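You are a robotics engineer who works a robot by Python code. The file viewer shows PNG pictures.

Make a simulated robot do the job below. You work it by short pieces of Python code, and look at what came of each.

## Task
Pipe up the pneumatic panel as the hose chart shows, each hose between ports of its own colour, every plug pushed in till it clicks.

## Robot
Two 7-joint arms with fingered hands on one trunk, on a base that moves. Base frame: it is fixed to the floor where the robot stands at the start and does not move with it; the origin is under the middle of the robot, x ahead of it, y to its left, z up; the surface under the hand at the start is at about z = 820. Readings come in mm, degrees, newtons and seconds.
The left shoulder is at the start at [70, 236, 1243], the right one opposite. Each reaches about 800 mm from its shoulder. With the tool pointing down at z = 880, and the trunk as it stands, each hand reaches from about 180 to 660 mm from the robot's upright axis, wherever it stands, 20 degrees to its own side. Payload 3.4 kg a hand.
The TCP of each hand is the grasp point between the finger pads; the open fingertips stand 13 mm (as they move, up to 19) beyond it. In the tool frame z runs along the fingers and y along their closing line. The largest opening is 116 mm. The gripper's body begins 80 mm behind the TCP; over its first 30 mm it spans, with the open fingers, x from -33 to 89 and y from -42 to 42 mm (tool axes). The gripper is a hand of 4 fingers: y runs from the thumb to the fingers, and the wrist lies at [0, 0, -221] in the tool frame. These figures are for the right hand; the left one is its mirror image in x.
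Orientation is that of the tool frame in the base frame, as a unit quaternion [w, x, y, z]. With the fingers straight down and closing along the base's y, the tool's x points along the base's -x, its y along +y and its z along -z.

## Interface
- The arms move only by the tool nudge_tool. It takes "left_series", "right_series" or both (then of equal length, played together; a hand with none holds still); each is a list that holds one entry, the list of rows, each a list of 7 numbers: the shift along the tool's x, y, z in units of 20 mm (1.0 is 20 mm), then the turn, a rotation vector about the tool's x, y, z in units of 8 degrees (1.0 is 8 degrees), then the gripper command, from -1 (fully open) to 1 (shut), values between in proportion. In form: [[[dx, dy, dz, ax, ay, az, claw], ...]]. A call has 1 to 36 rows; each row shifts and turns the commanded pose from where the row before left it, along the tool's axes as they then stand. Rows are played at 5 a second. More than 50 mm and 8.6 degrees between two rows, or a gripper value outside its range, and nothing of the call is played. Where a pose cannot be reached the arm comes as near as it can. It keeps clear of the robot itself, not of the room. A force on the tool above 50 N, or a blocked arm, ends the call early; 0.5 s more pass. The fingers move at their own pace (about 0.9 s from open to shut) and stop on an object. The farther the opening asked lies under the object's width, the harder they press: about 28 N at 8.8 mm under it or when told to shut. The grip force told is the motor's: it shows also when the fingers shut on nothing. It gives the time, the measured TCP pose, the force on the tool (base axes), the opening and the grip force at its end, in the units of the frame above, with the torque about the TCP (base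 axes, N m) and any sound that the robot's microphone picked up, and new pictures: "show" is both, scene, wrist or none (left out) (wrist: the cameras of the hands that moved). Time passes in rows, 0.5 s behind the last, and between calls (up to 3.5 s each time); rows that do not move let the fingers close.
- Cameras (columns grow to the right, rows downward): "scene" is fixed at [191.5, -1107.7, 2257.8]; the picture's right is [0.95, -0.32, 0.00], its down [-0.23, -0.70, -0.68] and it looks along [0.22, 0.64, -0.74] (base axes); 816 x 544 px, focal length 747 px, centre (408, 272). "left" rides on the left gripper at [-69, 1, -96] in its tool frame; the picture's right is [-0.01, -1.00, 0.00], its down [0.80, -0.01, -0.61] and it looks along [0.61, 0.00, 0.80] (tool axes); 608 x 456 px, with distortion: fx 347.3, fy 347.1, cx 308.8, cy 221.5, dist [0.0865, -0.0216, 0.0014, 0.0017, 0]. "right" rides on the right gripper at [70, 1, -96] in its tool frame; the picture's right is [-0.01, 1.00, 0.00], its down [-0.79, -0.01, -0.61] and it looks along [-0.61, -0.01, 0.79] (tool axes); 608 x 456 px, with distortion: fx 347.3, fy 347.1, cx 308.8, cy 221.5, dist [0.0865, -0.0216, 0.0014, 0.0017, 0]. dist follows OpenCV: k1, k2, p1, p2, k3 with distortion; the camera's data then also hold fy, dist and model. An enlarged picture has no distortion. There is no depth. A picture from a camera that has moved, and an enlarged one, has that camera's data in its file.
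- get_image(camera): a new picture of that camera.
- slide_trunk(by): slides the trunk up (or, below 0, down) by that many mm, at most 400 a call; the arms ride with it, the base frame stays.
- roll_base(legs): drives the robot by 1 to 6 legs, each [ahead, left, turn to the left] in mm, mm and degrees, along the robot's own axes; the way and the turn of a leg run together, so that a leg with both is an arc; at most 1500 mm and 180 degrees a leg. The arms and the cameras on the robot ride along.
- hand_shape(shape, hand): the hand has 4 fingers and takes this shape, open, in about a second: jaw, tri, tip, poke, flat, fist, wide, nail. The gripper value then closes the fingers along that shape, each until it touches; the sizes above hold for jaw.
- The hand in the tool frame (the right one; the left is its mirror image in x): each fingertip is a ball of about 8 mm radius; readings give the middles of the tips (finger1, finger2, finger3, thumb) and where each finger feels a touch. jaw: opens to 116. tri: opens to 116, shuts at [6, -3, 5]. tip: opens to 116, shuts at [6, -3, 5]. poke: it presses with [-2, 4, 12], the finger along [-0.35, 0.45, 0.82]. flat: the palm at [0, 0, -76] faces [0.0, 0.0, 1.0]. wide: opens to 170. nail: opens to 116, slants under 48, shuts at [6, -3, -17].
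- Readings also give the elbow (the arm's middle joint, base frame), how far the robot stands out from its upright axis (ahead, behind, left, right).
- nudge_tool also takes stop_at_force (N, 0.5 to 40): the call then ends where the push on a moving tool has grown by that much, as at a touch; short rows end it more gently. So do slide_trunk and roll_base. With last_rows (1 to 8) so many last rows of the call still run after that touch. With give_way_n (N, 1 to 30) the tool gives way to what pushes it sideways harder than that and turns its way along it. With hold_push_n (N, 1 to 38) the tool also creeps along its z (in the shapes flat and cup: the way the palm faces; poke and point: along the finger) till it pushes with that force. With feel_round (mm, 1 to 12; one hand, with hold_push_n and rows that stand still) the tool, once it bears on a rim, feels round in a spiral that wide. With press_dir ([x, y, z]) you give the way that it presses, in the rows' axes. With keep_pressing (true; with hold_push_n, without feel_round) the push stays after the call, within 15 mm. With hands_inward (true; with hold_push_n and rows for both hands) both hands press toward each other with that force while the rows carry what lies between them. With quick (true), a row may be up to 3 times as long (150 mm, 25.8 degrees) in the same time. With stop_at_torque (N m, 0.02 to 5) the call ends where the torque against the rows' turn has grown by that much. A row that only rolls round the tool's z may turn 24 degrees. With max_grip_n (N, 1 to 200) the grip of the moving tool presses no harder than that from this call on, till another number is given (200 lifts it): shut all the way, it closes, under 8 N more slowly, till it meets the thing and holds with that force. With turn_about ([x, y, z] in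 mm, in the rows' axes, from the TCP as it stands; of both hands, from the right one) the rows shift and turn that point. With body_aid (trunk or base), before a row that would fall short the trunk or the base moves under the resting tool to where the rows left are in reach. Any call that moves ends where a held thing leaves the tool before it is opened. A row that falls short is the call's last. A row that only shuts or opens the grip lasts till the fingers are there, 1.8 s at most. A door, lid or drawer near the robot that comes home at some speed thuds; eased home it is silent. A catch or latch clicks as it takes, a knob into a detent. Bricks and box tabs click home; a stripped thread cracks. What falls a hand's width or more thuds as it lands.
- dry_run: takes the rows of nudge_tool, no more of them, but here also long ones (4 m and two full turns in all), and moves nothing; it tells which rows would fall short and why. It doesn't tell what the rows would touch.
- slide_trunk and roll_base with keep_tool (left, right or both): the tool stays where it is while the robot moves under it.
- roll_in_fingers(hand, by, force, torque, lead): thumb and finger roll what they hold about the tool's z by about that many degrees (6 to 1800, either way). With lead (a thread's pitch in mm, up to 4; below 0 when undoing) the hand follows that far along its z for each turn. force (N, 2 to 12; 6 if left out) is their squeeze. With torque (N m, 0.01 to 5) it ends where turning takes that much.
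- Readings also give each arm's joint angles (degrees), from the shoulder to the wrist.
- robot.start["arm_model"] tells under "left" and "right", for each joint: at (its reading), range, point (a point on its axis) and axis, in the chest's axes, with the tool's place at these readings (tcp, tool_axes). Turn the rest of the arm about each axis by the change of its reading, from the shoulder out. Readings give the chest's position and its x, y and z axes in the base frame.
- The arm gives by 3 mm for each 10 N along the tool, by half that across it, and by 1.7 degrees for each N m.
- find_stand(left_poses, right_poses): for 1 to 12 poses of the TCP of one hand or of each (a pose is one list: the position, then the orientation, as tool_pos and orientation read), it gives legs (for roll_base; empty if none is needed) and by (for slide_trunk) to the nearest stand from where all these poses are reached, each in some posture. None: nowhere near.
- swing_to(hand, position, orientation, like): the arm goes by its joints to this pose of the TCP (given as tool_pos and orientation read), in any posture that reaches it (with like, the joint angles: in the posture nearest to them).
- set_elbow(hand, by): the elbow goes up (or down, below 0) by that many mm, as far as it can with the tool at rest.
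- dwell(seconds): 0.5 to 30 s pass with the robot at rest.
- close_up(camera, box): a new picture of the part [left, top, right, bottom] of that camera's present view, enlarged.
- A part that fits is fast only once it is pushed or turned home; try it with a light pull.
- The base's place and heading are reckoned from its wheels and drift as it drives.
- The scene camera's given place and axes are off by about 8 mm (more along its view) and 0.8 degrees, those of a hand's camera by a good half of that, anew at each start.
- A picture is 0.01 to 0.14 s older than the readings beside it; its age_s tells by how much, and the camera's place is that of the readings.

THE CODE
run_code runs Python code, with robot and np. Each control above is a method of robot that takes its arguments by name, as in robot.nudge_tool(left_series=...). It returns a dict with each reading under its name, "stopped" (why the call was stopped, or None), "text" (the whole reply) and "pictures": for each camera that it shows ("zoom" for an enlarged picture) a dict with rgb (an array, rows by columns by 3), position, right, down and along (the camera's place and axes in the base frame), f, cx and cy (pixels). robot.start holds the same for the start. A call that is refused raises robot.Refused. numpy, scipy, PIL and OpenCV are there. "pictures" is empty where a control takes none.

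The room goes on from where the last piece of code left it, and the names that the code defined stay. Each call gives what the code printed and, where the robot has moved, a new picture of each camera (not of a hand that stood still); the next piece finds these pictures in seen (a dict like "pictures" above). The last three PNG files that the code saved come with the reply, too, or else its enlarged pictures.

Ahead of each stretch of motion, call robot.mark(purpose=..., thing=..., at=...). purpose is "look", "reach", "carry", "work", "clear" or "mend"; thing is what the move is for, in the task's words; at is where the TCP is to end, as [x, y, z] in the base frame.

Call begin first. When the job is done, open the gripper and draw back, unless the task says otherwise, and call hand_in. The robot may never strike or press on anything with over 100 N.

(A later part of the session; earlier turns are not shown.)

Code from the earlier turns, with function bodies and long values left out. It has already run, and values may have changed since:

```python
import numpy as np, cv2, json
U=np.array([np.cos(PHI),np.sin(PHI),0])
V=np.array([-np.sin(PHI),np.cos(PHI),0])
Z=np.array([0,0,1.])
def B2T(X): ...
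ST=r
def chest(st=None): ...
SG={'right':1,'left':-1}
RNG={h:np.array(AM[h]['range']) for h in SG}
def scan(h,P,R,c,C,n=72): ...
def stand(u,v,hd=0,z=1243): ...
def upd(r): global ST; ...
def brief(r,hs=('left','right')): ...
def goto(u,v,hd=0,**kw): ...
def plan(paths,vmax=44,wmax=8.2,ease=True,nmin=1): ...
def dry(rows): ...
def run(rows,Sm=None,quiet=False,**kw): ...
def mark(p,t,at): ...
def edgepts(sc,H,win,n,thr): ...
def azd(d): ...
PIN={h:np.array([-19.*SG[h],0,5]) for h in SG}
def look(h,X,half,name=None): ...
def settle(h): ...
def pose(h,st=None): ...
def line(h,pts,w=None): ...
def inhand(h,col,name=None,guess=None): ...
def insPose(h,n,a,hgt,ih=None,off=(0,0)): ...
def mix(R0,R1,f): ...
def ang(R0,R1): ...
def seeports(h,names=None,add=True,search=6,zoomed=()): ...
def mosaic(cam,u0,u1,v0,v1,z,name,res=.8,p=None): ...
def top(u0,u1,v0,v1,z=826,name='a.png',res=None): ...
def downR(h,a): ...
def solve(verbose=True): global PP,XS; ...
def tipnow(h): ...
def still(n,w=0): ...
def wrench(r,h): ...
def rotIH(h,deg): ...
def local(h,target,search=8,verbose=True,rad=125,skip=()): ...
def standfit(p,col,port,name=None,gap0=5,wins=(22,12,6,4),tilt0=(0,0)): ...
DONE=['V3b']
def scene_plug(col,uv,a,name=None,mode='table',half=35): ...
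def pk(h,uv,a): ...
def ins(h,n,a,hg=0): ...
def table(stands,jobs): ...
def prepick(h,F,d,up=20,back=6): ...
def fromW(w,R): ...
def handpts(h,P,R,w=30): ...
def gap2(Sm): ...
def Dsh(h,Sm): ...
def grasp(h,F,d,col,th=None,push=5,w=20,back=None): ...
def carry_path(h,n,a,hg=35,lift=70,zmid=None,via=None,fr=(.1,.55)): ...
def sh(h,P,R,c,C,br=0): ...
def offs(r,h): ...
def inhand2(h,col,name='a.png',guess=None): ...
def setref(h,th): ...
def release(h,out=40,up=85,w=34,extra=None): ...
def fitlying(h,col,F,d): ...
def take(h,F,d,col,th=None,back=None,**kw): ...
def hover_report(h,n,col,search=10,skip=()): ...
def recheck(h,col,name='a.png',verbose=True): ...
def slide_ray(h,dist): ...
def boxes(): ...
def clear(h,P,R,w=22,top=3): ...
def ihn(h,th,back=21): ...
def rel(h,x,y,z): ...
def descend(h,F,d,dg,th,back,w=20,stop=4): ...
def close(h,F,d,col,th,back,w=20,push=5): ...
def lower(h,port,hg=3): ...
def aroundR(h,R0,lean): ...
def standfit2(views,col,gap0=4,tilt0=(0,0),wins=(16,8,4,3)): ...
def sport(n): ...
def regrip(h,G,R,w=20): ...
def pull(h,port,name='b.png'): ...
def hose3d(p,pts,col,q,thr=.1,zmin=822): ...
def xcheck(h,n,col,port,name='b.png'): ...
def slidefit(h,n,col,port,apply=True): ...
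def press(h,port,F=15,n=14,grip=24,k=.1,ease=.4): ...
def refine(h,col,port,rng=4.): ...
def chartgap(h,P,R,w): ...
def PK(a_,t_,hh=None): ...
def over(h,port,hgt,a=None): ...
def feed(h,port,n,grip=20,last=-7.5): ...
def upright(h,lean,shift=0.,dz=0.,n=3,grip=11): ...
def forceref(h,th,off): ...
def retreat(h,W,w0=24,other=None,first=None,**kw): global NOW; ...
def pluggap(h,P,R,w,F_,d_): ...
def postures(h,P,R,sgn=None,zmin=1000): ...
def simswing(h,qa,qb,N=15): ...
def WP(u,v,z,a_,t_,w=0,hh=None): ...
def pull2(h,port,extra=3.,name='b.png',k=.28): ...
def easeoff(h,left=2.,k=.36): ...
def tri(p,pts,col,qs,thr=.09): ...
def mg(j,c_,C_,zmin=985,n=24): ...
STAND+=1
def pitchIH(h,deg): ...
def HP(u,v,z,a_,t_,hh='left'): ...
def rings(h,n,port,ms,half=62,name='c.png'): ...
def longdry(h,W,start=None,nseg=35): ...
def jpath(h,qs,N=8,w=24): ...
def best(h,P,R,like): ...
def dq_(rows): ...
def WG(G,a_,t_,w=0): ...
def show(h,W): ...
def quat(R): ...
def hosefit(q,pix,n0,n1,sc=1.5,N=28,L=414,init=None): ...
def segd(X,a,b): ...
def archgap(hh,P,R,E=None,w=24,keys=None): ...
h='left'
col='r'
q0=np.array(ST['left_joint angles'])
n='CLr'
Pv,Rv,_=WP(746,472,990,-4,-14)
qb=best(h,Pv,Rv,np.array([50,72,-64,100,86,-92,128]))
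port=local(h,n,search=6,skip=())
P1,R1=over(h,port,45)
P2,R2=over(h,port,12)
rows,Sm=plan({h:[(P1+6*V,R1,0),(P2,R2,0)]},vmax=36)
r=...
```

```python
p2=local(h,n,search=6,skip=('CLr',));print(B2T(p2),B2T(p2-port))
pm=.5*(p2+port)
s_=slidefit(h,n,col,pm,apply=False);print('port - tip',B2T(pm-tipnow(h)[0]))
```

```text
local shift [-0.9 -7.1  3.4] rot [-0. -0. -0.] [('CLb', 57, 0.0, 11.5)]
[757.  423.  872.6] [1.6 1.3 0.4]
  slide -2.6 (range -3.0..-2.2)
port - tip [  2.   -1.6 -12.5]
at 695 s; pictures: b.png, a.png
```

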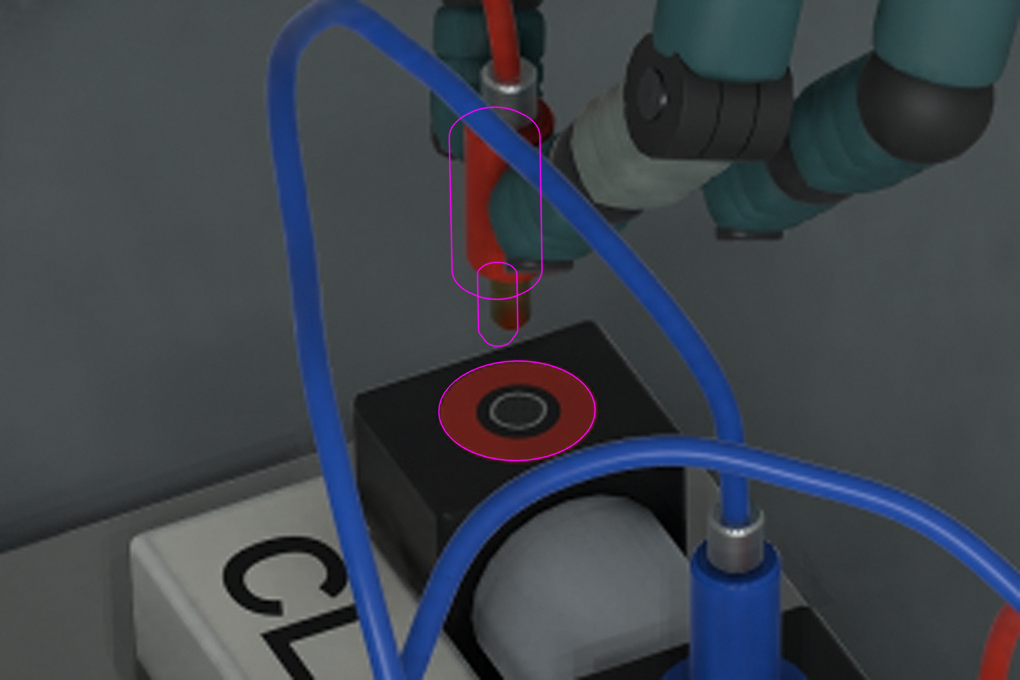

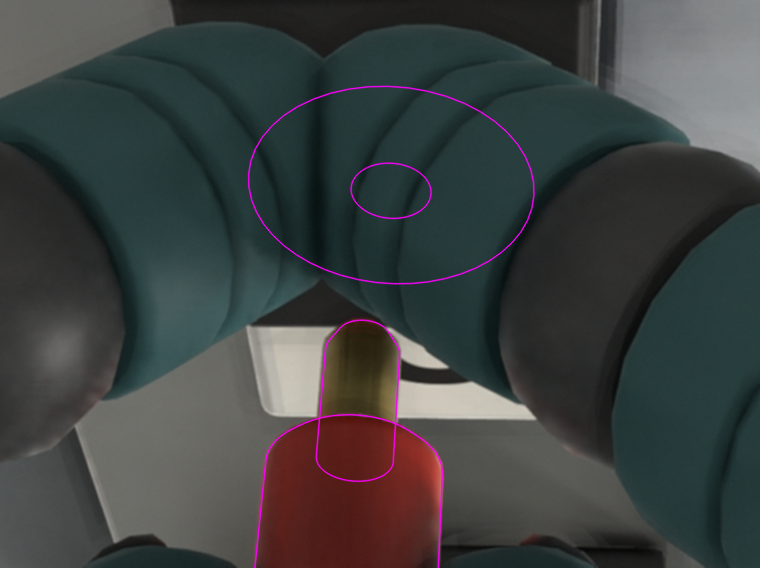

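```python
slide_ray(h,s_);port=pm
r=lower(h,port,4)
p_=refine(h,col,port);print(B2T(p_-port))
p2=local(h,n,search=6,skip=('CLr',));print(B2T(p2-port))
s_=slidefit(h,n,col,port,apply=False);print('port - tip',B2T(port-tipnow(h)[0]))
```

```text
err left [ 2.  -0.9 -1.4] 0.3
  port - tip [-2.   0.8 -2.6] [0.7, 0.5, -0.5]
  ring shift u 3.9 v -0.6, area 31 mm2, spread u 0.1 v 0.4
[ 3.9 -0.6  0. ]
  local shift [ 0.  -6.5  1.4] rot [-0. -0.  0.] [('CLb', 50, 0.2, 11.47)]
[ 1.7  1.2 -1.8]
  slide 0.8 (range 0.2..1.2)
port - tip [-2.   0.8 -2.6]
at 695 s; pictures: scene, left, b.png, a.png
```

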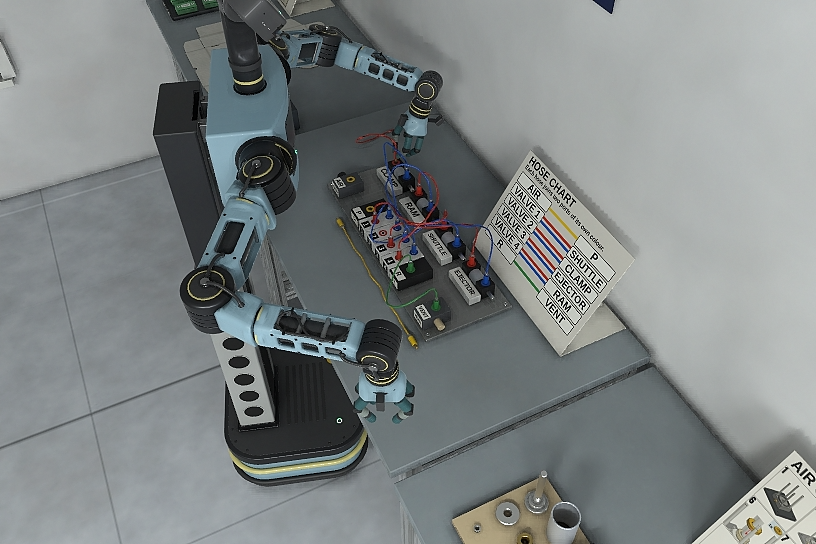

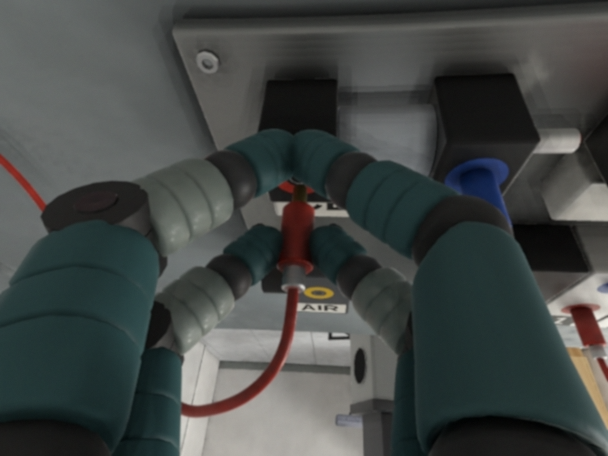

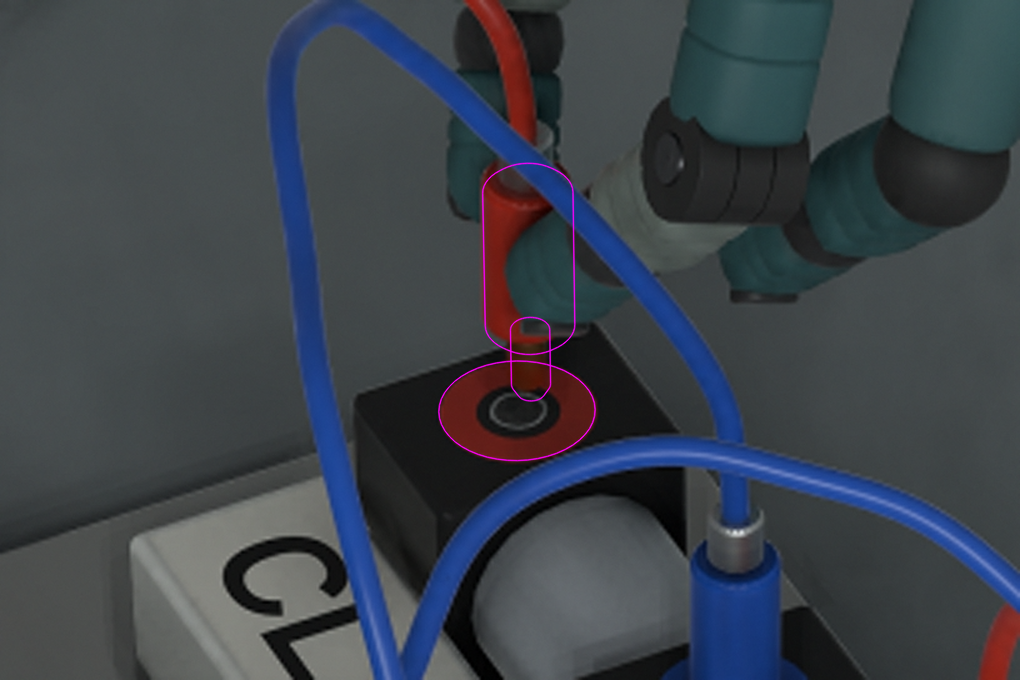

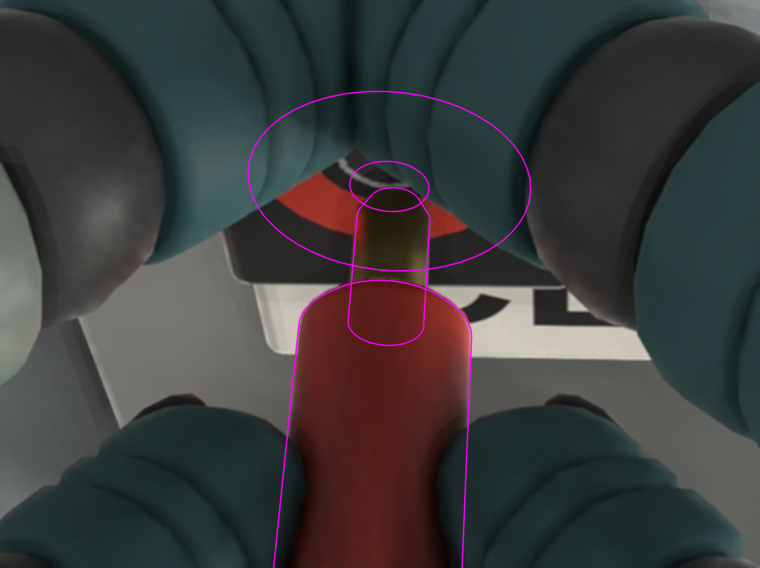

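```python
port=refine(h,col,p2);print(B2T(port))
s_=slidefit(h,n,col,port,apply=True);print('port - tip',B2T(port-tipnow(h)[0]),B2T(tipnow(h)[1])*100)
```

```text
ring shift u 0.2 v -1.3, area 33 mm2, spread u 0.7 v 0.9
[758.1 422.3 870.6]
  slide -0.9 (range -1.5..-0.2)
  port - tip [-0.7  0.8 -5. ]
port - tip [-0.7  0.8 -5. ] [  -0.     0.5 -100. ]
at 695 s; pictures: b.png, a.png
```

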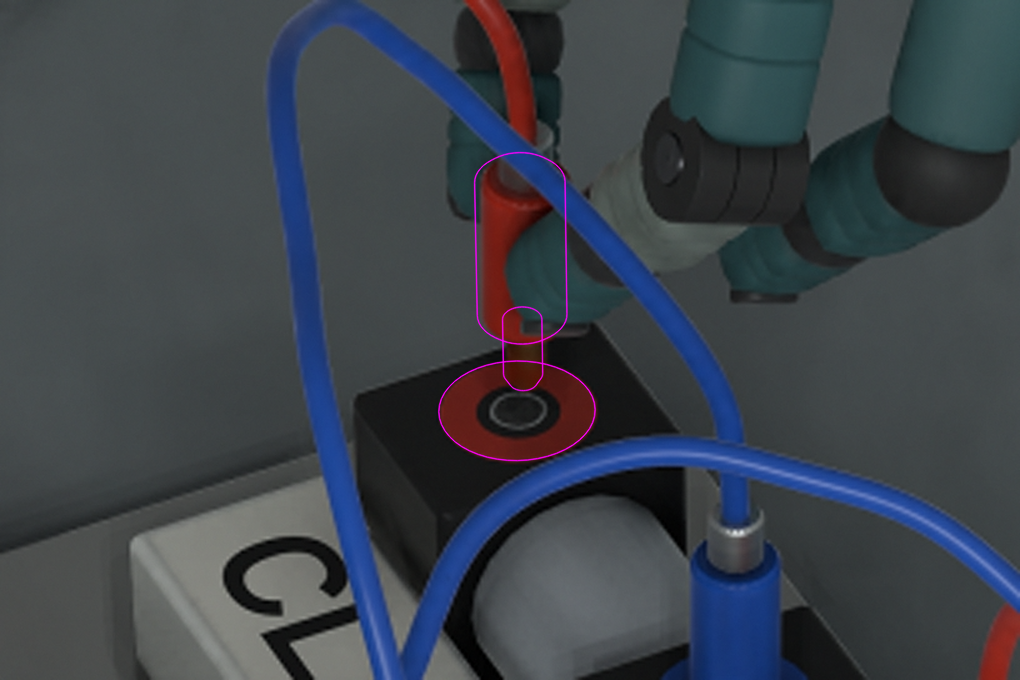

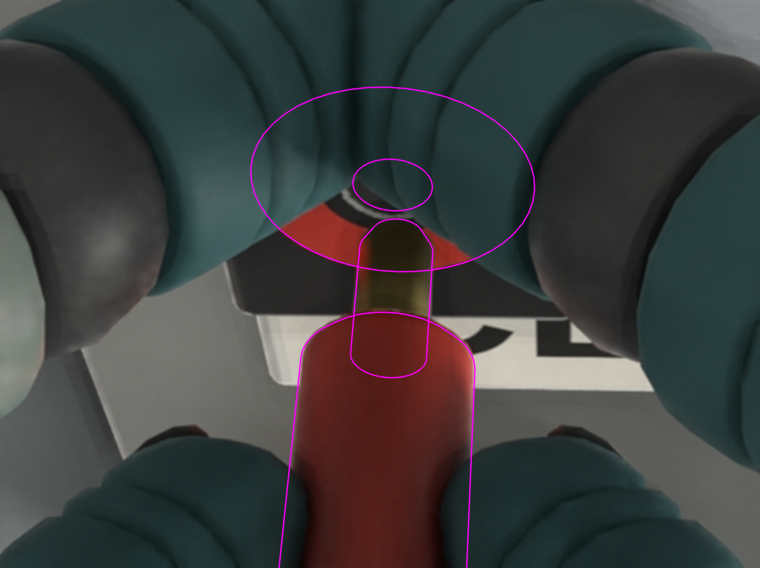

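```python
port=port-.7*U+.4*V
r,e=feed(h,port,n,grip=20,last=-7.5)
look('scene',PP[n]+10*Z,26,'b.png');
```

```text
t 697.0 stopped: None
  left T [776.  419.6 891.6] F [0.0, 0.5, 3.7] M [0.0, 0.08, -0.01] w 2.3 g 19.9 q [46.2, 54.5, -65.9, 81.3, 78.4, -90.8, 127.8]
  * left_touch : [None, [18.4, 6.0, 3.7], [18.2, -6.5, 4.7], None]
  * left joints allow a turn about the tool's z of : [300.0, -40.0]
  touch offset 0.7 -> axis offset 1.6 (toward camera +), z 4.2, sep 10.9
  tip - port [ 0.8 -1.5 -6.1]
at 697 s; pictures: scene, left, a.png, b.png
```

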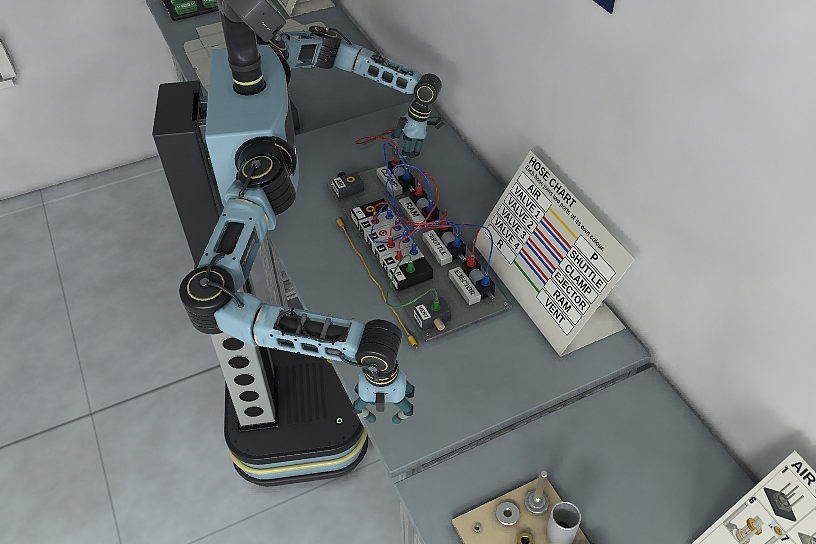

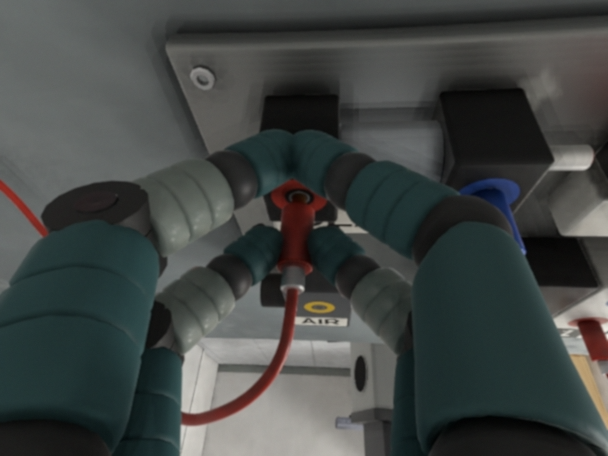

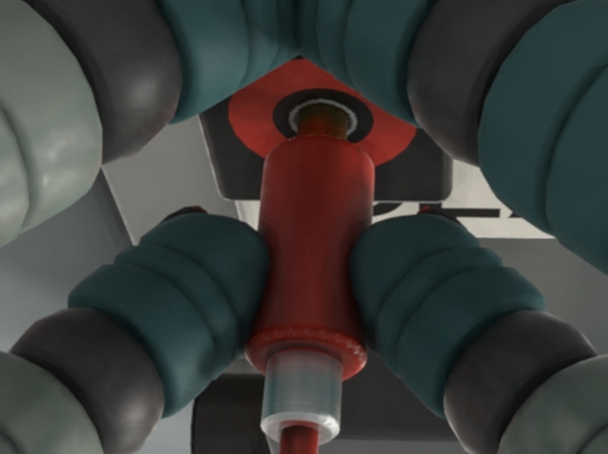

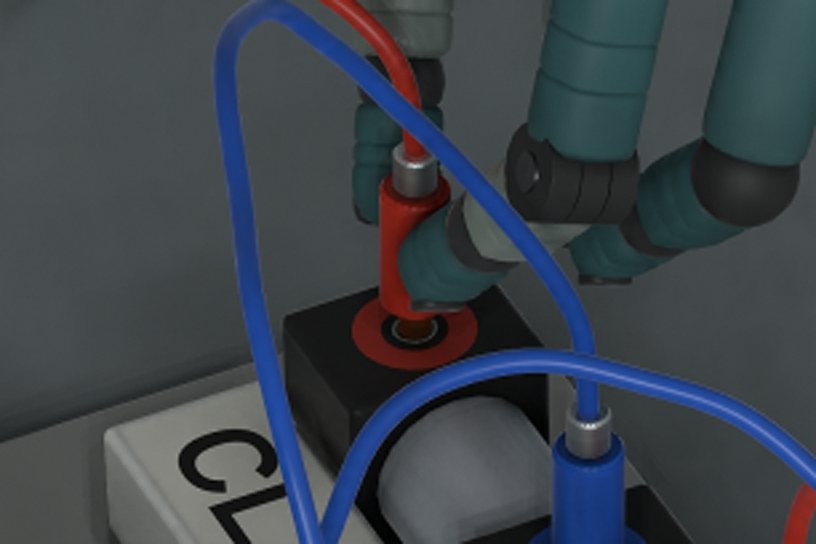

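```python
r=press(h,port,F=20,grip=28,k=0,n=12);print(r.get('heard'))
look('scene',PP[n]+10*Z,26,'b.png');
```

```text
t 699.6 stopped: None
  left T [774.4 418.9 883. ] F [-0.1, 0.5, 19.4] M [-0.03, 0.33, 0.0] w 3.0 g 27.9 q [45.8, 53.0, -66.1, 78.8, 78.0, -90.3, 126.6]
  * left_mean force : [-0.48, 0.54, 12.59]
  * left_touch : [None, [19.3, 7.1, 4.5], [19.0, -5.6, 3.9], None]
  * right_mean force : [0.22, 0.04, -0.09]
  * left joints allow a turn about the tool's z of : [300.0, -40.0]
  * heard : snap
  touch offset -0.1 -> axis offset -0.4 (toward camera +), z 4.2, sep 10.8
  tip - port [ -0.9  -0.7 -14.7]
snap
at 700 s; pictures: scene, left, a.png, b.png
```

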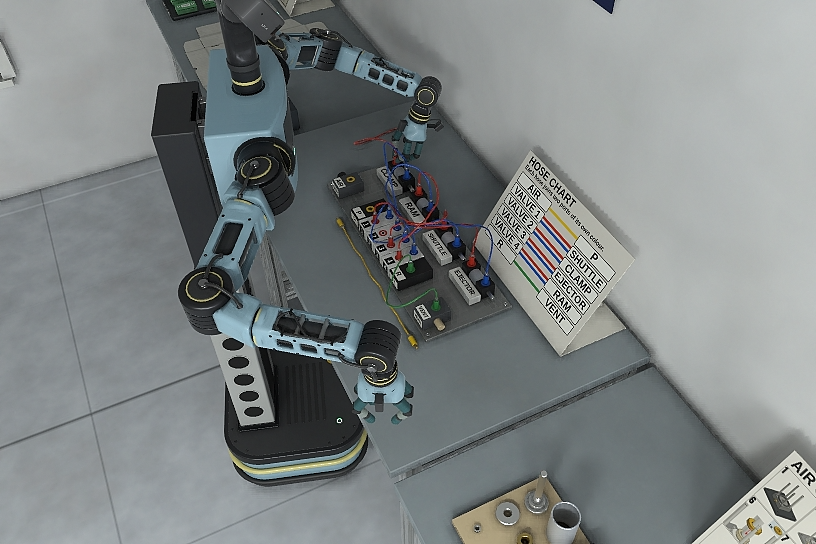

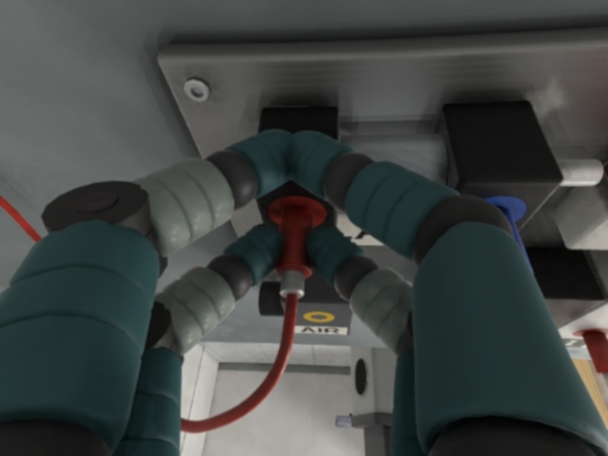

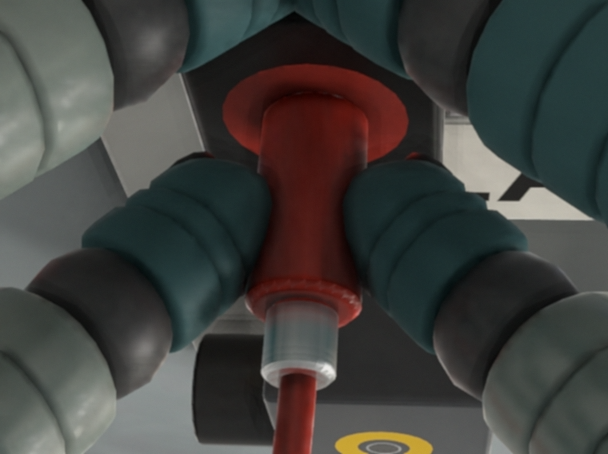

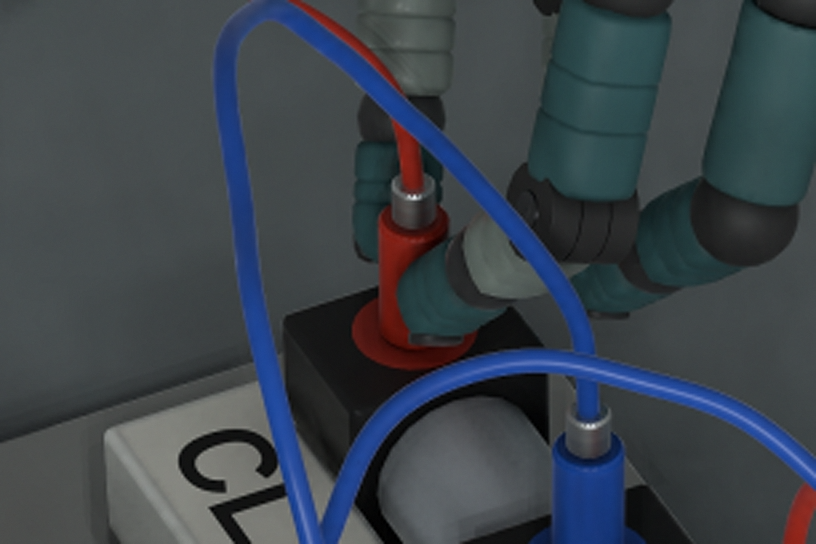

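```python
easeoff(h,left=1);r=pull(h,port,'a.png')
look('scene',PP[n]+10*Z,26,'b.png');top(520,1040,330,740,name='c.png');
```

```text
eased [-1.0, 0.1, 3.3]
  pull: [-0.8, -0.41, -3.11] [-0.1, 0.1, -4.2] None tip - port [ -0.8  -0.8 -12.9]
at 702 s; pictures: scene, a.png, b.png, c.png
```

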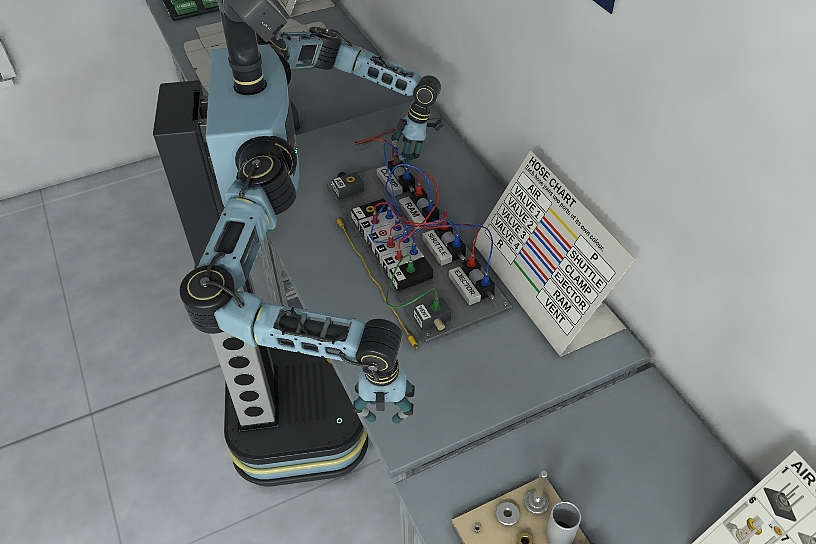

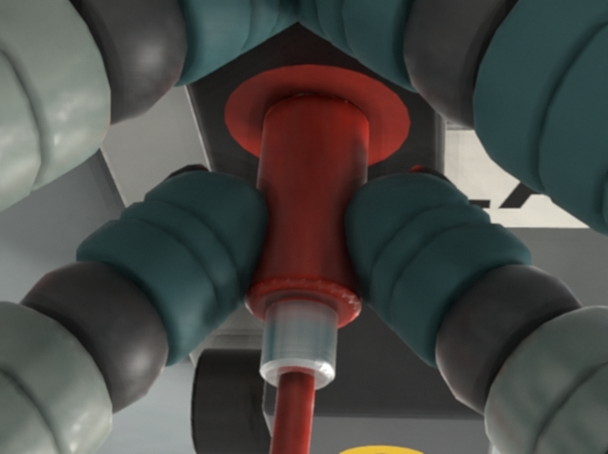

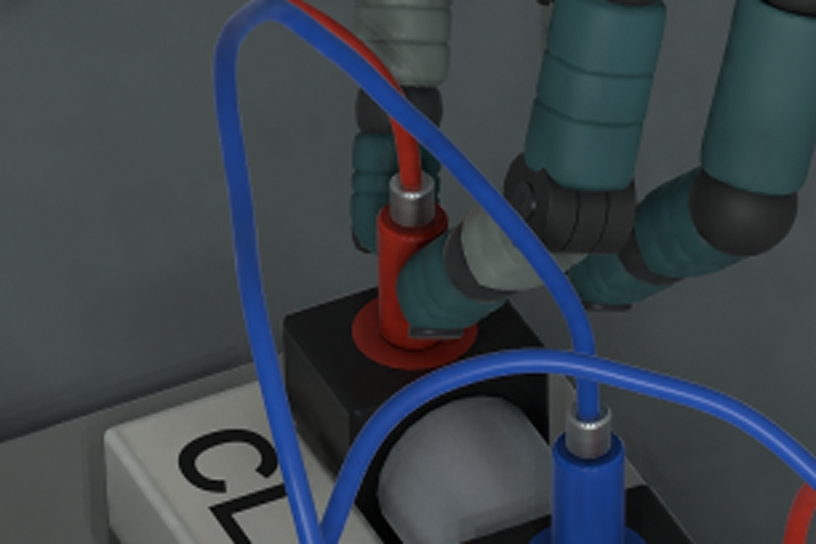

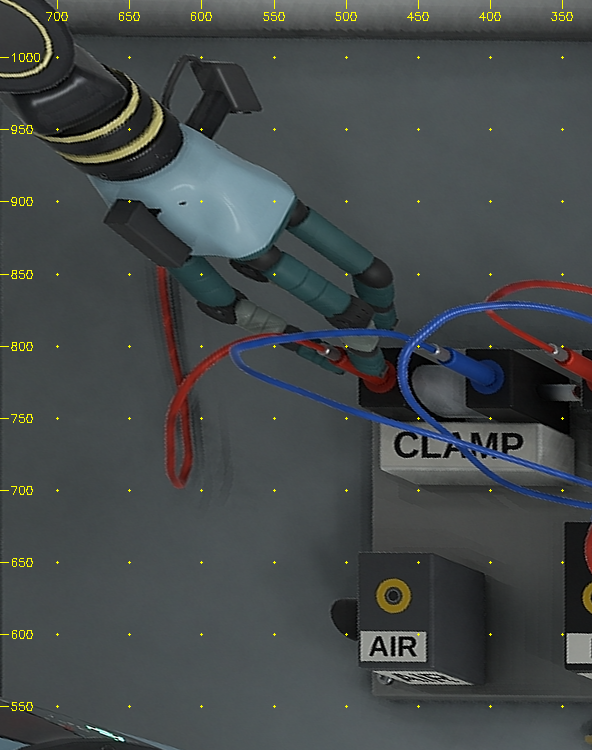

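```python
DONE.append('CLr')
c,C=chest();P,R=pose(h);print(ST['left_joint angles'])
first=[(P+4*U+10*Z,R,26),(P+22*U+2*V+48*Z,R,28)]
W=[WP(815,470,965,-3,-2,28),WP(845,560,965,-5,30,28),WP(855,618,915,-5,62,27),WP(853,628,875,-5,75,26)]
rows,Sm=retreat(h,W,w0=22,first=first)
print(dq_(rows),Dsh(h,Sm))
j=HP(872,628,828,-5,75)
for p_,r_ in[(Sm[h][0][i],Sm[h][1][i]) for i in(4,8,12)]+[j[1:]]:
    o,D=scan(h,p_,r_,c,C,18);print(int(D))
    for b in o:
        if b[0]>8:print('   mg %d'%b[0],b[1].round(),'elbow',B2T(b[2]).round())
```

```text
[45.4, 54.3, -65.7, 81.1, 77.9, -90.0, 127.7]
left D 377 479 clear [(52, 'plugCLr'), (69, 'plugCLr')]
gap 841
left hand would fall short: row 13, 14, 15, 16 (row 13: joint 3 at its end (1 is at the shoulder); short by 14.0 mm and 6.0 degrees; another posture o [479, 478, 474, 456, 439, 422, 406, 394, 384, 377, 379, 390, 409, 433, 458, 473]
439
   mg 19 [ 26.  59. -27.  93.  63. -96. 122.] elbow [ 579.  618. 1185.]
   mg 19 [  26.   59.  -27.   93. -117.   96.  -58.] elbow [ 579.  618. 1185.]
   mg 32 [ 50.  70. -62.  93.  78. -83. 126.] elbow [ 595.  634. 1246.]
   mg 32 [  50.   70.  -62.   93. -102.   83.  -54.] elbow [ 595.  634. 1246.]
   mg 29 [  94.   70. -117.   93.   92.  -69.  127.] elbow [ 614.  628. 1309.]
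   mg 29 [  94.   70. -117.   93.  -88.   69.  -53.] elbow [ 614.  628. 1309.]
   mg 11 [-53. 136.   8.  93. 128. -43. 116.] elbow [ 649.  554. 1408.]
   mg 11 [-53. 136.   8.  93. -52.  43. -64.] elbow [ 649.  554. 1408.]
   mg 10 [ 109.  -12.  137.   93. -115.  -51.   42.] elbow [ 662.  313. 1381.]
   mg 10 [ 109.  -12.  137.   93.   65.   51. -138.] elbow [ 662.  313. 1381.]
383
   mg 35 [-25.  59.  19. 109.  51. -65. 112.] elbow [ 469.  668. 1181.]
   mg 34 [ -25.   59.   19.  109. -129.   65.  -68.] elbow [ 469.  668. 1181.]
   mg 25 [-40.  75.  23. 109.  58. -53. 123.] elbow [ 489.  690. 1250.]
   mg 25 [ -40.   75.   23.  109. -122.   53.  -57.] elbow [ 489.  690. 1250.]
   mg 35 [ 36.  95. -65. 109.  64. -39. 133.] elbow [ 518.  688. 1320.]
   mg 35 [  36.   95.  -65.  109. -116.   39.  -47.] elbow [ 518.  688. 1320.]
   mg 26 [-19. 109. -21. 109.  66. -25. 145.] elbow [ 554.  662. 1381.]
   mg 35 [ -19.  109.  -21.  109. -114.   25.  -35.] elbow [ 554.  662. 1381.]
   mg 21 [ -32.  125.  -20.  109. -125.   11.  -10.] elbow [ 591.  615. 1426.]
   mg 14 [109.  -3. 132. 109. -60. -49. -18.] elbow [ 677.  354. 1382.]
   mg 10 [109.  -3. 132. 109. 120.  49. 162.] elbow [ 677.  354. 1382.]
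   mg 10 [ 95. -13. 120. 109. -53. -62.  -8.] elbow [ 670.  310. 1322.]
   mg 12 [ 27. -10.  56. 109.  -9. -95.  44.] elbow [ 547.  363. 1077.]
   mg 19 [ 14.   0.  45. 109.   5. -95.  59.] elbow [ 513.  425. 1052.]
   mg 22 [  3.  13.  35. 109.  19. -92.  74.] elbow [ 485.  495. 1052.]
   mg 29 [ -6.  28.  28. 109.  31. -86.  88.] elbow [ 467.  564. 1076.]
   mg 15 [  -6.   28.   28.  109. -149.   86.  -92.] elbow [ 467.  564. 1076.]
   mg 35 [-15.  43.  22. 109.  42. -76. 101.] elbow [ 461.  624. 1121.]
   mg 25 [ -15.   43.   22.  109. -138.   76.  -79.] elbow [ 461.  624. 1121.]
408
   mg 24 [-42.  44.  25. 102.  39. -16. 104.] elbow [ 384.  653. 1155.]
   mg 23 [ -42.   44.   25.  102. -141.   16.  -76.] elbow [ 384.  653. 1155.]
   mg 42 [  30.   95.  -86.  102.  -53.  -30. -119.] elbow [ 513.  690. 1310.]
   mg 36 [ 30.  95. -86. 102. 127.  30.  61.] elbow [ 513.  690. 1310.]
   mg 20 [ -45.  107.  -24.  102.  -52.  -42. -103.] elbow [ 569.  661. 1342.]
   mg 20 [-45. 107. -24. 102. 128.  42.  77.] elbow [ 569.  661. 1342.]
   mg 16 [ 79.   4. 131. 102. -10. -83. -37.] elbow [ 684.  387. 1241.]
   mg 17 [ 65.  -5. 119. 102.   1. -84. -22.] elbow [ 654.  354. 1185.]
   mg 11 [ 50. -11. 105. 102.  13. -82.  -7.] elbow [ 609.  341. 1131.]
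   mg 9 [ 34. -13.  90. 102.  24. -77.   7.] elbow [ 555.  349. 1086.]
   mg 11 [ 17. -11.  74. 102.  34. -70.  20.] elbow [ 499.  379. 1053.]
   mg 11 [  17.  -11.   74.  102. -146.   70. -160.] elbow [ 499.  379. 1053.]
   mg 18 [  2.  -5.  60. 102.  42. -61.  33.] elbow [ 447.  425. 1038.]
   mg 18 [   2.   -5.   60.  102. -138.   61. -147.] elbow [ 447.  425. 1038.]
   mg 27 [-11.   5.  49. 102.  48. -50.  46.] elbow [ 405.  482. 1043.]
   mg 27 [ -11.    5.   49.  102. -132.   50. -134.] elbow [ 405.  482. 1043.]
   mg 39 [-22.  16.  39. 102.  52. -39.  59.] elbow [ 379.  544. 1066.]
   mg 36 [ -22.   16.   39.  102. -128.   39. -121.] elbow [ 379.  544. 1066.]
   mg 33 [-32.  30.  31. 102.  52. -27.  76.] elbow [ 371.  604. 1105.]
   mg 33 [ -32.   30.   31.  102. -128.   27. -104.] elbow [ 371.  604. 1105.]
518
   mg 45 [-20.  35.   8.  65.  13.  22. 117.] elbow [ 425.  598. 1094.]
   mg 33 [ -20.   46.   -8.   65. -131.  -28.  -84.] elbow [ 445.  627. 1122.]
   mg 45 [-20.  46.  -8.  65.  49.  28.  96.] elbow [ 445.  627. 1122.]
   mg 51 [ -14.   57.  -29.   65. -106.  -37.  -93.] elbow [ 476.  645. 1149.]
   mg 51 [-14.  57. -29.  65.  74.  37.  87.] elbow [ 476.  645. 1149.]
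   mg 62 [  2.  65. -60.  65. -87. -47. -95.] elbow [ 514.  649. 1173.]
   mg 62 [  2.  65. -60.  65.  93.  47.  85.] elbow [ 514.  649. 1173.]
   mg 45 [  28.   66. -101.   65.  -71.  -57.  -92.] elbow [ 554.  639. 1191.]
   mg 45 [  28.   66. -101.   65.  108.   57.   88.] elbow [ 554.  639. 1191.]
   mg 9 [  51.   61. -138.   65.  -57.  -66.  -87.] elbow [ 592.  616. 1201.]
   mg 9 [  51.   61. -138.   65.  123.   66.   93.] elbow [ 592.  616. 1201.]
   mg 12 [ 49.  10. 134.  65.  21. -81. -42.] elbow [ 621.  436. 1122.]
   mg 26 [ 40.   3. 119.  65.  36. -76. -33.] elbow [ 590.  418. 1094.]
   mg 20 [  40.    3.  119.   65. -144.   76.  147.] elbow [ 590.  418. 1094.]
   mg 22 [ 29.  -1. 102.  65.  51. -69. -25.] elbow [ 552.  414. 1070.]
   mg 17 [  29.   -1.  102.   65. -129.   69.  155.] elbow [ 552.  414. 1070.]
   mg 21 [ 18.  -2.  85.  65.  66. -60. -19.] elbow [ 512.  424. 1052.]
   mg 11 [  18.   -2.   85.   65. -114.   60.  161.] elbow [ 512.  424. 1052.]
   mg 23 [  7.   1.  69.  65.  81. -50. -16.] elbow [ 474.  447. 1043.]
   mg 29 [ -3.   6.  53.  65.  98. -40. -16.] elbow [ 444.  480. 1043.]
   mg 37 [-11.  14.  38.  65. 120. -31. -21.] elbow [ 424.  520. 1052.]
   mg 13 [-11.  14.  38.  65. -60.  31. 159.] elbow [ 424.  520. 1052.]
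   mg 11 [-17.  24.  23.  65. 152. -24. -38.] elbow [ 417.  561. 1070.]
   mg 29 [-17.  24.  23.  65. -28.  24. 142.] elbow [ 417.  561. 1070.]
at 702 s; pictures: scene
```

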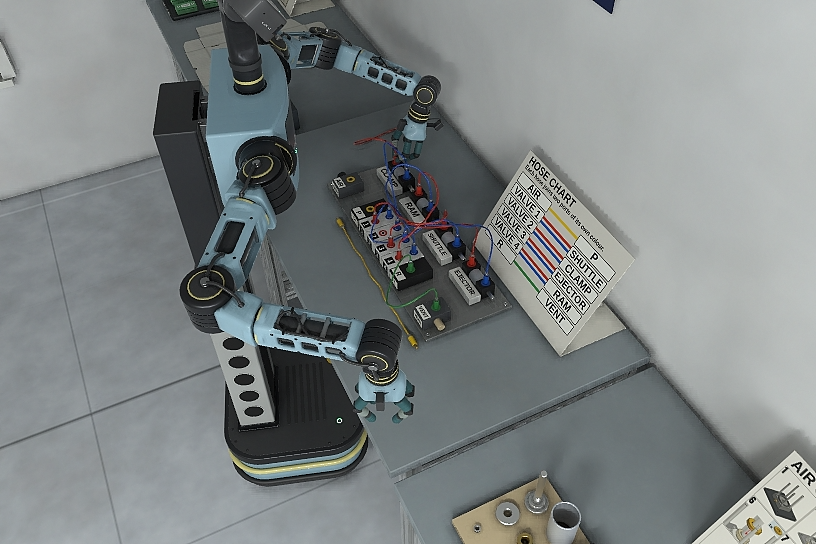

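```python
ih_=(PIN[h]+19*np.array([np.cos(np.radians(75))*SG[h],0,np.sin(np.radians(75))]),np.array([np.cos(np.radians(75))*SG[h],0,np.sin(np.radians(75))]))
for a_ in(-150,-160,-170,-180,170,160):
    Pi,Ri=insPose(h,'V2r',a_,-6,ih_);print(a_,clear(h,Pi,Ri,12,4))
CW=[WP(872,628,905,-5,75),WP(790,570,950,-40,52),WP(685,520,965,-95,38),WP(590,430,950,-140,28),WP(575,320,945,-160,10),WP(585,235,955,-174,-8),(*insPose(h,'V2r',180,38,ih_),0)]
for z_ in(1390,):
  c_,C_=stand(279,229,-18,z_)
  for p_,r_,_ in CW:
    o,D=scan(h,p_,r_,c_,C_,18);print(z_,int(D))
    for b in o:
        if b[0]>15 and b[1][4]>0 and b[1][1]<95:print('   mg %d'%b[0],b[1].round(),'elbow',B2T(b[2]).round())
```

```text
-150 [(3, 'plugV3r', 23), (8, 'valves', 18), (15, 'plugV1r', 13), (18, 'plugV3b', 5)]
-160 [(6, 'plugV3r', 4), (8, 'valves', 18), (11, 'plugV1r', 13), (23, 'plugV2b', 0)]
-170 [(5, 'plugV3r', 4), (7, 'plugV1r', 13), (8, 'valves', 18), (26, 'plugV2b', 0)]
-180 [(6, 'plugV1r', 13), (6, 'plugV3r', 4), (8, 'valves', 18), (28, 'plugV2b', 0)]
170 [(5, 'plugV1r', 13), (7, 'plugV3r', 4), (8, 'valves', 18), (26, 'plugV2b', 9)]
160 [(6, 'plugV1r', 13), (8, 'valves', 18), (10, 'plugV3r', 4), (23, 'plugV2b', 9)]
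1390 519
   mg 46 [-20.  35.   8.  64.  13.  22. 117.] elbow [ 425.  598. 1171.]
   mg 46 [-20.  46.  -9.  64.  49.  28.  96.] elbow [ 445.  627. 1199.]
   mg 52 [-14.  56. -30.  64.  74.  37.  87.] elbow [ 476.  645. 1226.]
   mg 62 [  2.  64. -61.  64.  93.  47.  85.] elbow [ 513.  649. 1250.]
   mg 45 [  29.   66. -101.   64.  108.   56.   88.] elbow [ 553.  639. 1268.]
   mg 26 [ 40.   3. 119.  64.  36. -76. -33.] elbow [ 589.  419. 1173.]
   mg 22 [ 29.  -1. 102.  64.  51. -69. -25.] elbow [ 552.  415. 1149.]
   mg 21 [ 18.  -2.  85.  64.  66. -60. -20.] elbow [ 512.  425. 1131.]
   mg 23 [  7.   1.  69.  64.  81. -50. -16.] elbow [ 474.  448. 1121.]
   mg 29 [ -2.   6.  53.  64.  98. -40. -16.] elbow [ 444.  481. 1121.]
   mg 37 [-10.  14.  37.  64. 120. -31. -22.] elbow [ 425.  520. 1130.]
1390 447
   mg 27 [-39.  41.  26.  91. 105. -41.  15.] elbow [ 382.  644. 1221.]
   mg 18 [-47.  55.  19.  91. 129. -29.   5.] elbow [ 406.  678. 1270.]
   mg 15 [  19.   -4.   81.   91.   32. -100.   -8.] elbow [ 515.  412. 1133.]
   mg 23 [  5.   0.  68.  91.  47. -91.   2.] elbow [ 463.  447. 1119.]
   mg 30 [ -8.   7.  55.  91.  62. -80.  10.] elbow [ 420.  493. 1123.]
   mg 39 [-20.  17.  44.  91.  75. -68.  15.] elbow [ 390.  546. 1142.]
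   mg 36 [-30.  28.  34.  91.  89. -54.  17.] elbow [ 377.  599. 1177.]
1390 419
   mg 28 [-38.  47.  26.  99.  92. -79.  -6.] elbow [ 402.  657. 1234.]
   mg 16 [-49.  61.  23.  99. 107. -65.  -8.] elbow [ 426.  688. 1291.]
   mg 18 [ 82.   6. 128.  99. 100.  93.  82.] elbow [ 689.  398. 1335.]
   mg 21 [-28.  33.  32.  99.  79. -94.  -7.] elbow [ 394.  610. 1183.]
1390 336
   mg 23 [-35.  55.   3. 121.  74. -83. -13.] elbow [ 427.  666. 1246.]
   mg 23 [-34.  73.  -7. 121.  84. -66. -10.] elbow [ 480.  686. 1305.]
   mg 23 [  65.   87. -113.  121.   95.  -50.  -10.] elbow [ 537.  679. 1362.]
   mg 17 [-32.  37.  10. 121.  62. -98. -20.] elbow [ 386.  619. 1193.]
1390 298
1390 315
   mg 18 [ 38.  38. -89. 126.  31. -92.  22.] elbow [ 603.  525. 1207.]
   mg 18 [  60.   35. -111.  126.   41.  -82.   36.] elbow [ 657.  495. 1264.]
   mg 18 [  79.   25. -128.  126.   48.  -70.   49.] elbow [ 688.  447. 1326.]
   mg 16 [ 15.  34. -68. 126.  19. -99.   7.] elbow [ 533.  534. 1161.]
1390 360
   mg 21 [ 35.  26. -89. 115.  21. -93.  16.] elbow [ 592.  477. 1180.]
   mg 28 [  54.   24. -107.  115.   33.  -86.   30.] elbow [ 645.  449. 1231.]
   mg 24 [  71.   16. -123.  115.   43.  -76.   43.] elbow [ 676.  406. 1290.]
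   mg 17 [ 16.  23. -71. 115.   8. -97.   1.] elbow [ 524.  486. 1141.]
at 702 s; pictures: none, as the robot has not moved
```

```python
def ihn(hh,th=75,back=19):
    dt=np.array([np.cos(np.radians(th))*SG[hh],0,np.sin(np.radians(th))]);return PIN[hh]+back*dt,dt
jobs={'pick':HP(872,628,828,-5,75),'c1':HP(685,520,965,-95,38),'c2':HP(590,430,950,-140,28),'c3':HP(575,320,945,-160,10),'V2r':('left',*insPose('left','V2r',-172,-6,ihn('left'))),
 'Ya0':HP(527,306,828,48,75,'right'),'Ya1':HP(487,306,828,88,75,'right'),'exc':HP(420,500,870,92,70,'right'),'P':('right',*insPose('right','P',90,-6,ihn('right'))),
 'Yb':HP(468,120,828,-82,75),'AIR':('left',*insPose('left','AIR',-90,-6,ihn('left')))}
def mg2(j,c_,C_):
    o,D=scan(*j,c_,C_,18);sg=1 if j[0]=='left' else -1
    o=[x for x in o if x[2][2]>985 and (C_.T@(x[2]-c_))[1]*-SG[j[0]]>150]
    if j[0]=='left':o=[x for x in o if x[1][4]>0 and x[1][5]<0]
    return int(max([x[0] for x in o] or [-1])) if D<570 else -2
print(list(jobs))
for st in[(279,229,-18,1310),(270,300,0,1310),(270,300,0,1360),(300,300,0,1330),(270,250,0,1330),(240,300,0,1300),(270,300,10,1320),(270,330,-10,1330),(240,250,-10,1310),(300,260,10,1330)]:
    c_,C_=stand(*st);print(st,[mg2(j,c_,C_) for j in jobs.values()])
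print(ST['right_joint angles'],RNG['right'].T)
```

```text
['pick', 'c1', 'c2', 'c3', 'V2r', 'Ya0', 'Ya1', 'exc', 'P', 'Yb', 'AIR']
(279, 229, -18, 1310) [37, 34, 11, 2, 25, 45, 44, 18, -1, 28, 12]
(270, 300, 0, 1310) [30, 39, 27, 28, 16, 44, 47, 41, 27, 37, 29]
(270, 300, 0, 1360) [28, 45, 33, 33, 15, 57, 57, 38, 25, 27, 32]
(300, 300, 0, 1330) [29, 35, 23, 25, 16, 49, 50, 41, 26, 34, 27]
(270, 250, 0, 1330) [33, 46, 29, 23, 24, 53, 50, 30, 17, 41, 28]
(240, 300, 0, 1300) [31, 46, 33, 32, 15, 42, 48, 42, 26, 37, 31]
(270, 300, 10, 1320) [24, 50, 38, 35, -1, 45, 47, 44, 30, 34, 33]
(270, 330, -10, 1330) [30, 31, 21, 25, 19, 50, 50, 40, 20, 33, 28]
(240, 250, -10, 1310) [38, 43, 24, 17, 29, 50, 44, 24, -1, 38, 25]
(300, 260, 10, 1330) [27, 47, 31, 28, 16, 50, 49, 37, 29, 37, 29]
[100.9, 118.2, -101.4, 96.9, 89.5, -89.7, -9.1] [[ -66.  -23. -147.    2. -164. -115. -172.]
 [ 170.  147.  147.  144.  164.  115.  172.]]
at 702 s; pictures: none, as the robot has not moved
```

```python
P,R=pose(h)
first=[(P+4*U+10*Z,R,26),(P+22*U+2*V+48*Z,R,28)]
W=[WP(830,432,975,-10,-4,28),WP(872,428,1000,-19,14,28)]
rows,Sm=retreat(h,W,w0=22,first=first)
print([archgap(h,p_,r_,None,w_)[0] for p_,r_,w_ in zip(*Sm[h])])
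if dry(rows):
    mark('clear','seated red plug at CLAMP',Sm[h][0][-1]);r=run(rows,Sm)
    look('scene',PP['CLr']+15*Z,30,'b.png')
    mark('reach','other plug of the last red hose',HP(853,628,875,-5,75)[1])
    r=goto(265,272,-2);STAND+=1;brief(r,['left','right']);c,C=chest();print(B2T(c))
top(520,1040,330,740,name='c.png');
```

```text
left D 424 479 clear [(56, 'plugCLr'), (65, 'wall')]
gap 841
[4, 11, 36, 60, 84, 101, 113, 120, 122]
9 rows; every row is in reach
t 705.0 stopped: None
  left T [ 889.7  420.7 1012. ] F [1.3, -0.8, -0.5] M [-0.02, 0.02, 0.0] w 27.8 g 0.0 q [50.5, 67.7, -56.2, 97.6, 69.7, -76.0, 115.9]
  * left joints allow a turn about the tool's z of : [290.0, -60.0]
  err left [ 2.5 -0.2  0.4] 0.5
base at [269.7 267.9   0. ] -1.5000000000000009 None
t 707.1 stopped: None
  left T [ 798.5  626.4 1011.9] F [0.0, -0.4, -0.3] M [0.01, 0.0, -0.01] w 27.8 g 0.1 q [50.5, 67.7, -56.2, 97.6, 69.8, -75.9, 115.9]
  right T [ 499.  -343.3 1055.1] F [-0.1, -0.2, -0.3] M [-0.03, 0.05, -0.03] w 29.2 g 0.0 q [100.9, 118.1, -101.5, 96.9, 89.5, -89.6, -9.1]
[ 270.5  269.  1311.7]
at 707 s; pictures: scene, right, left, b.png, c.png
```

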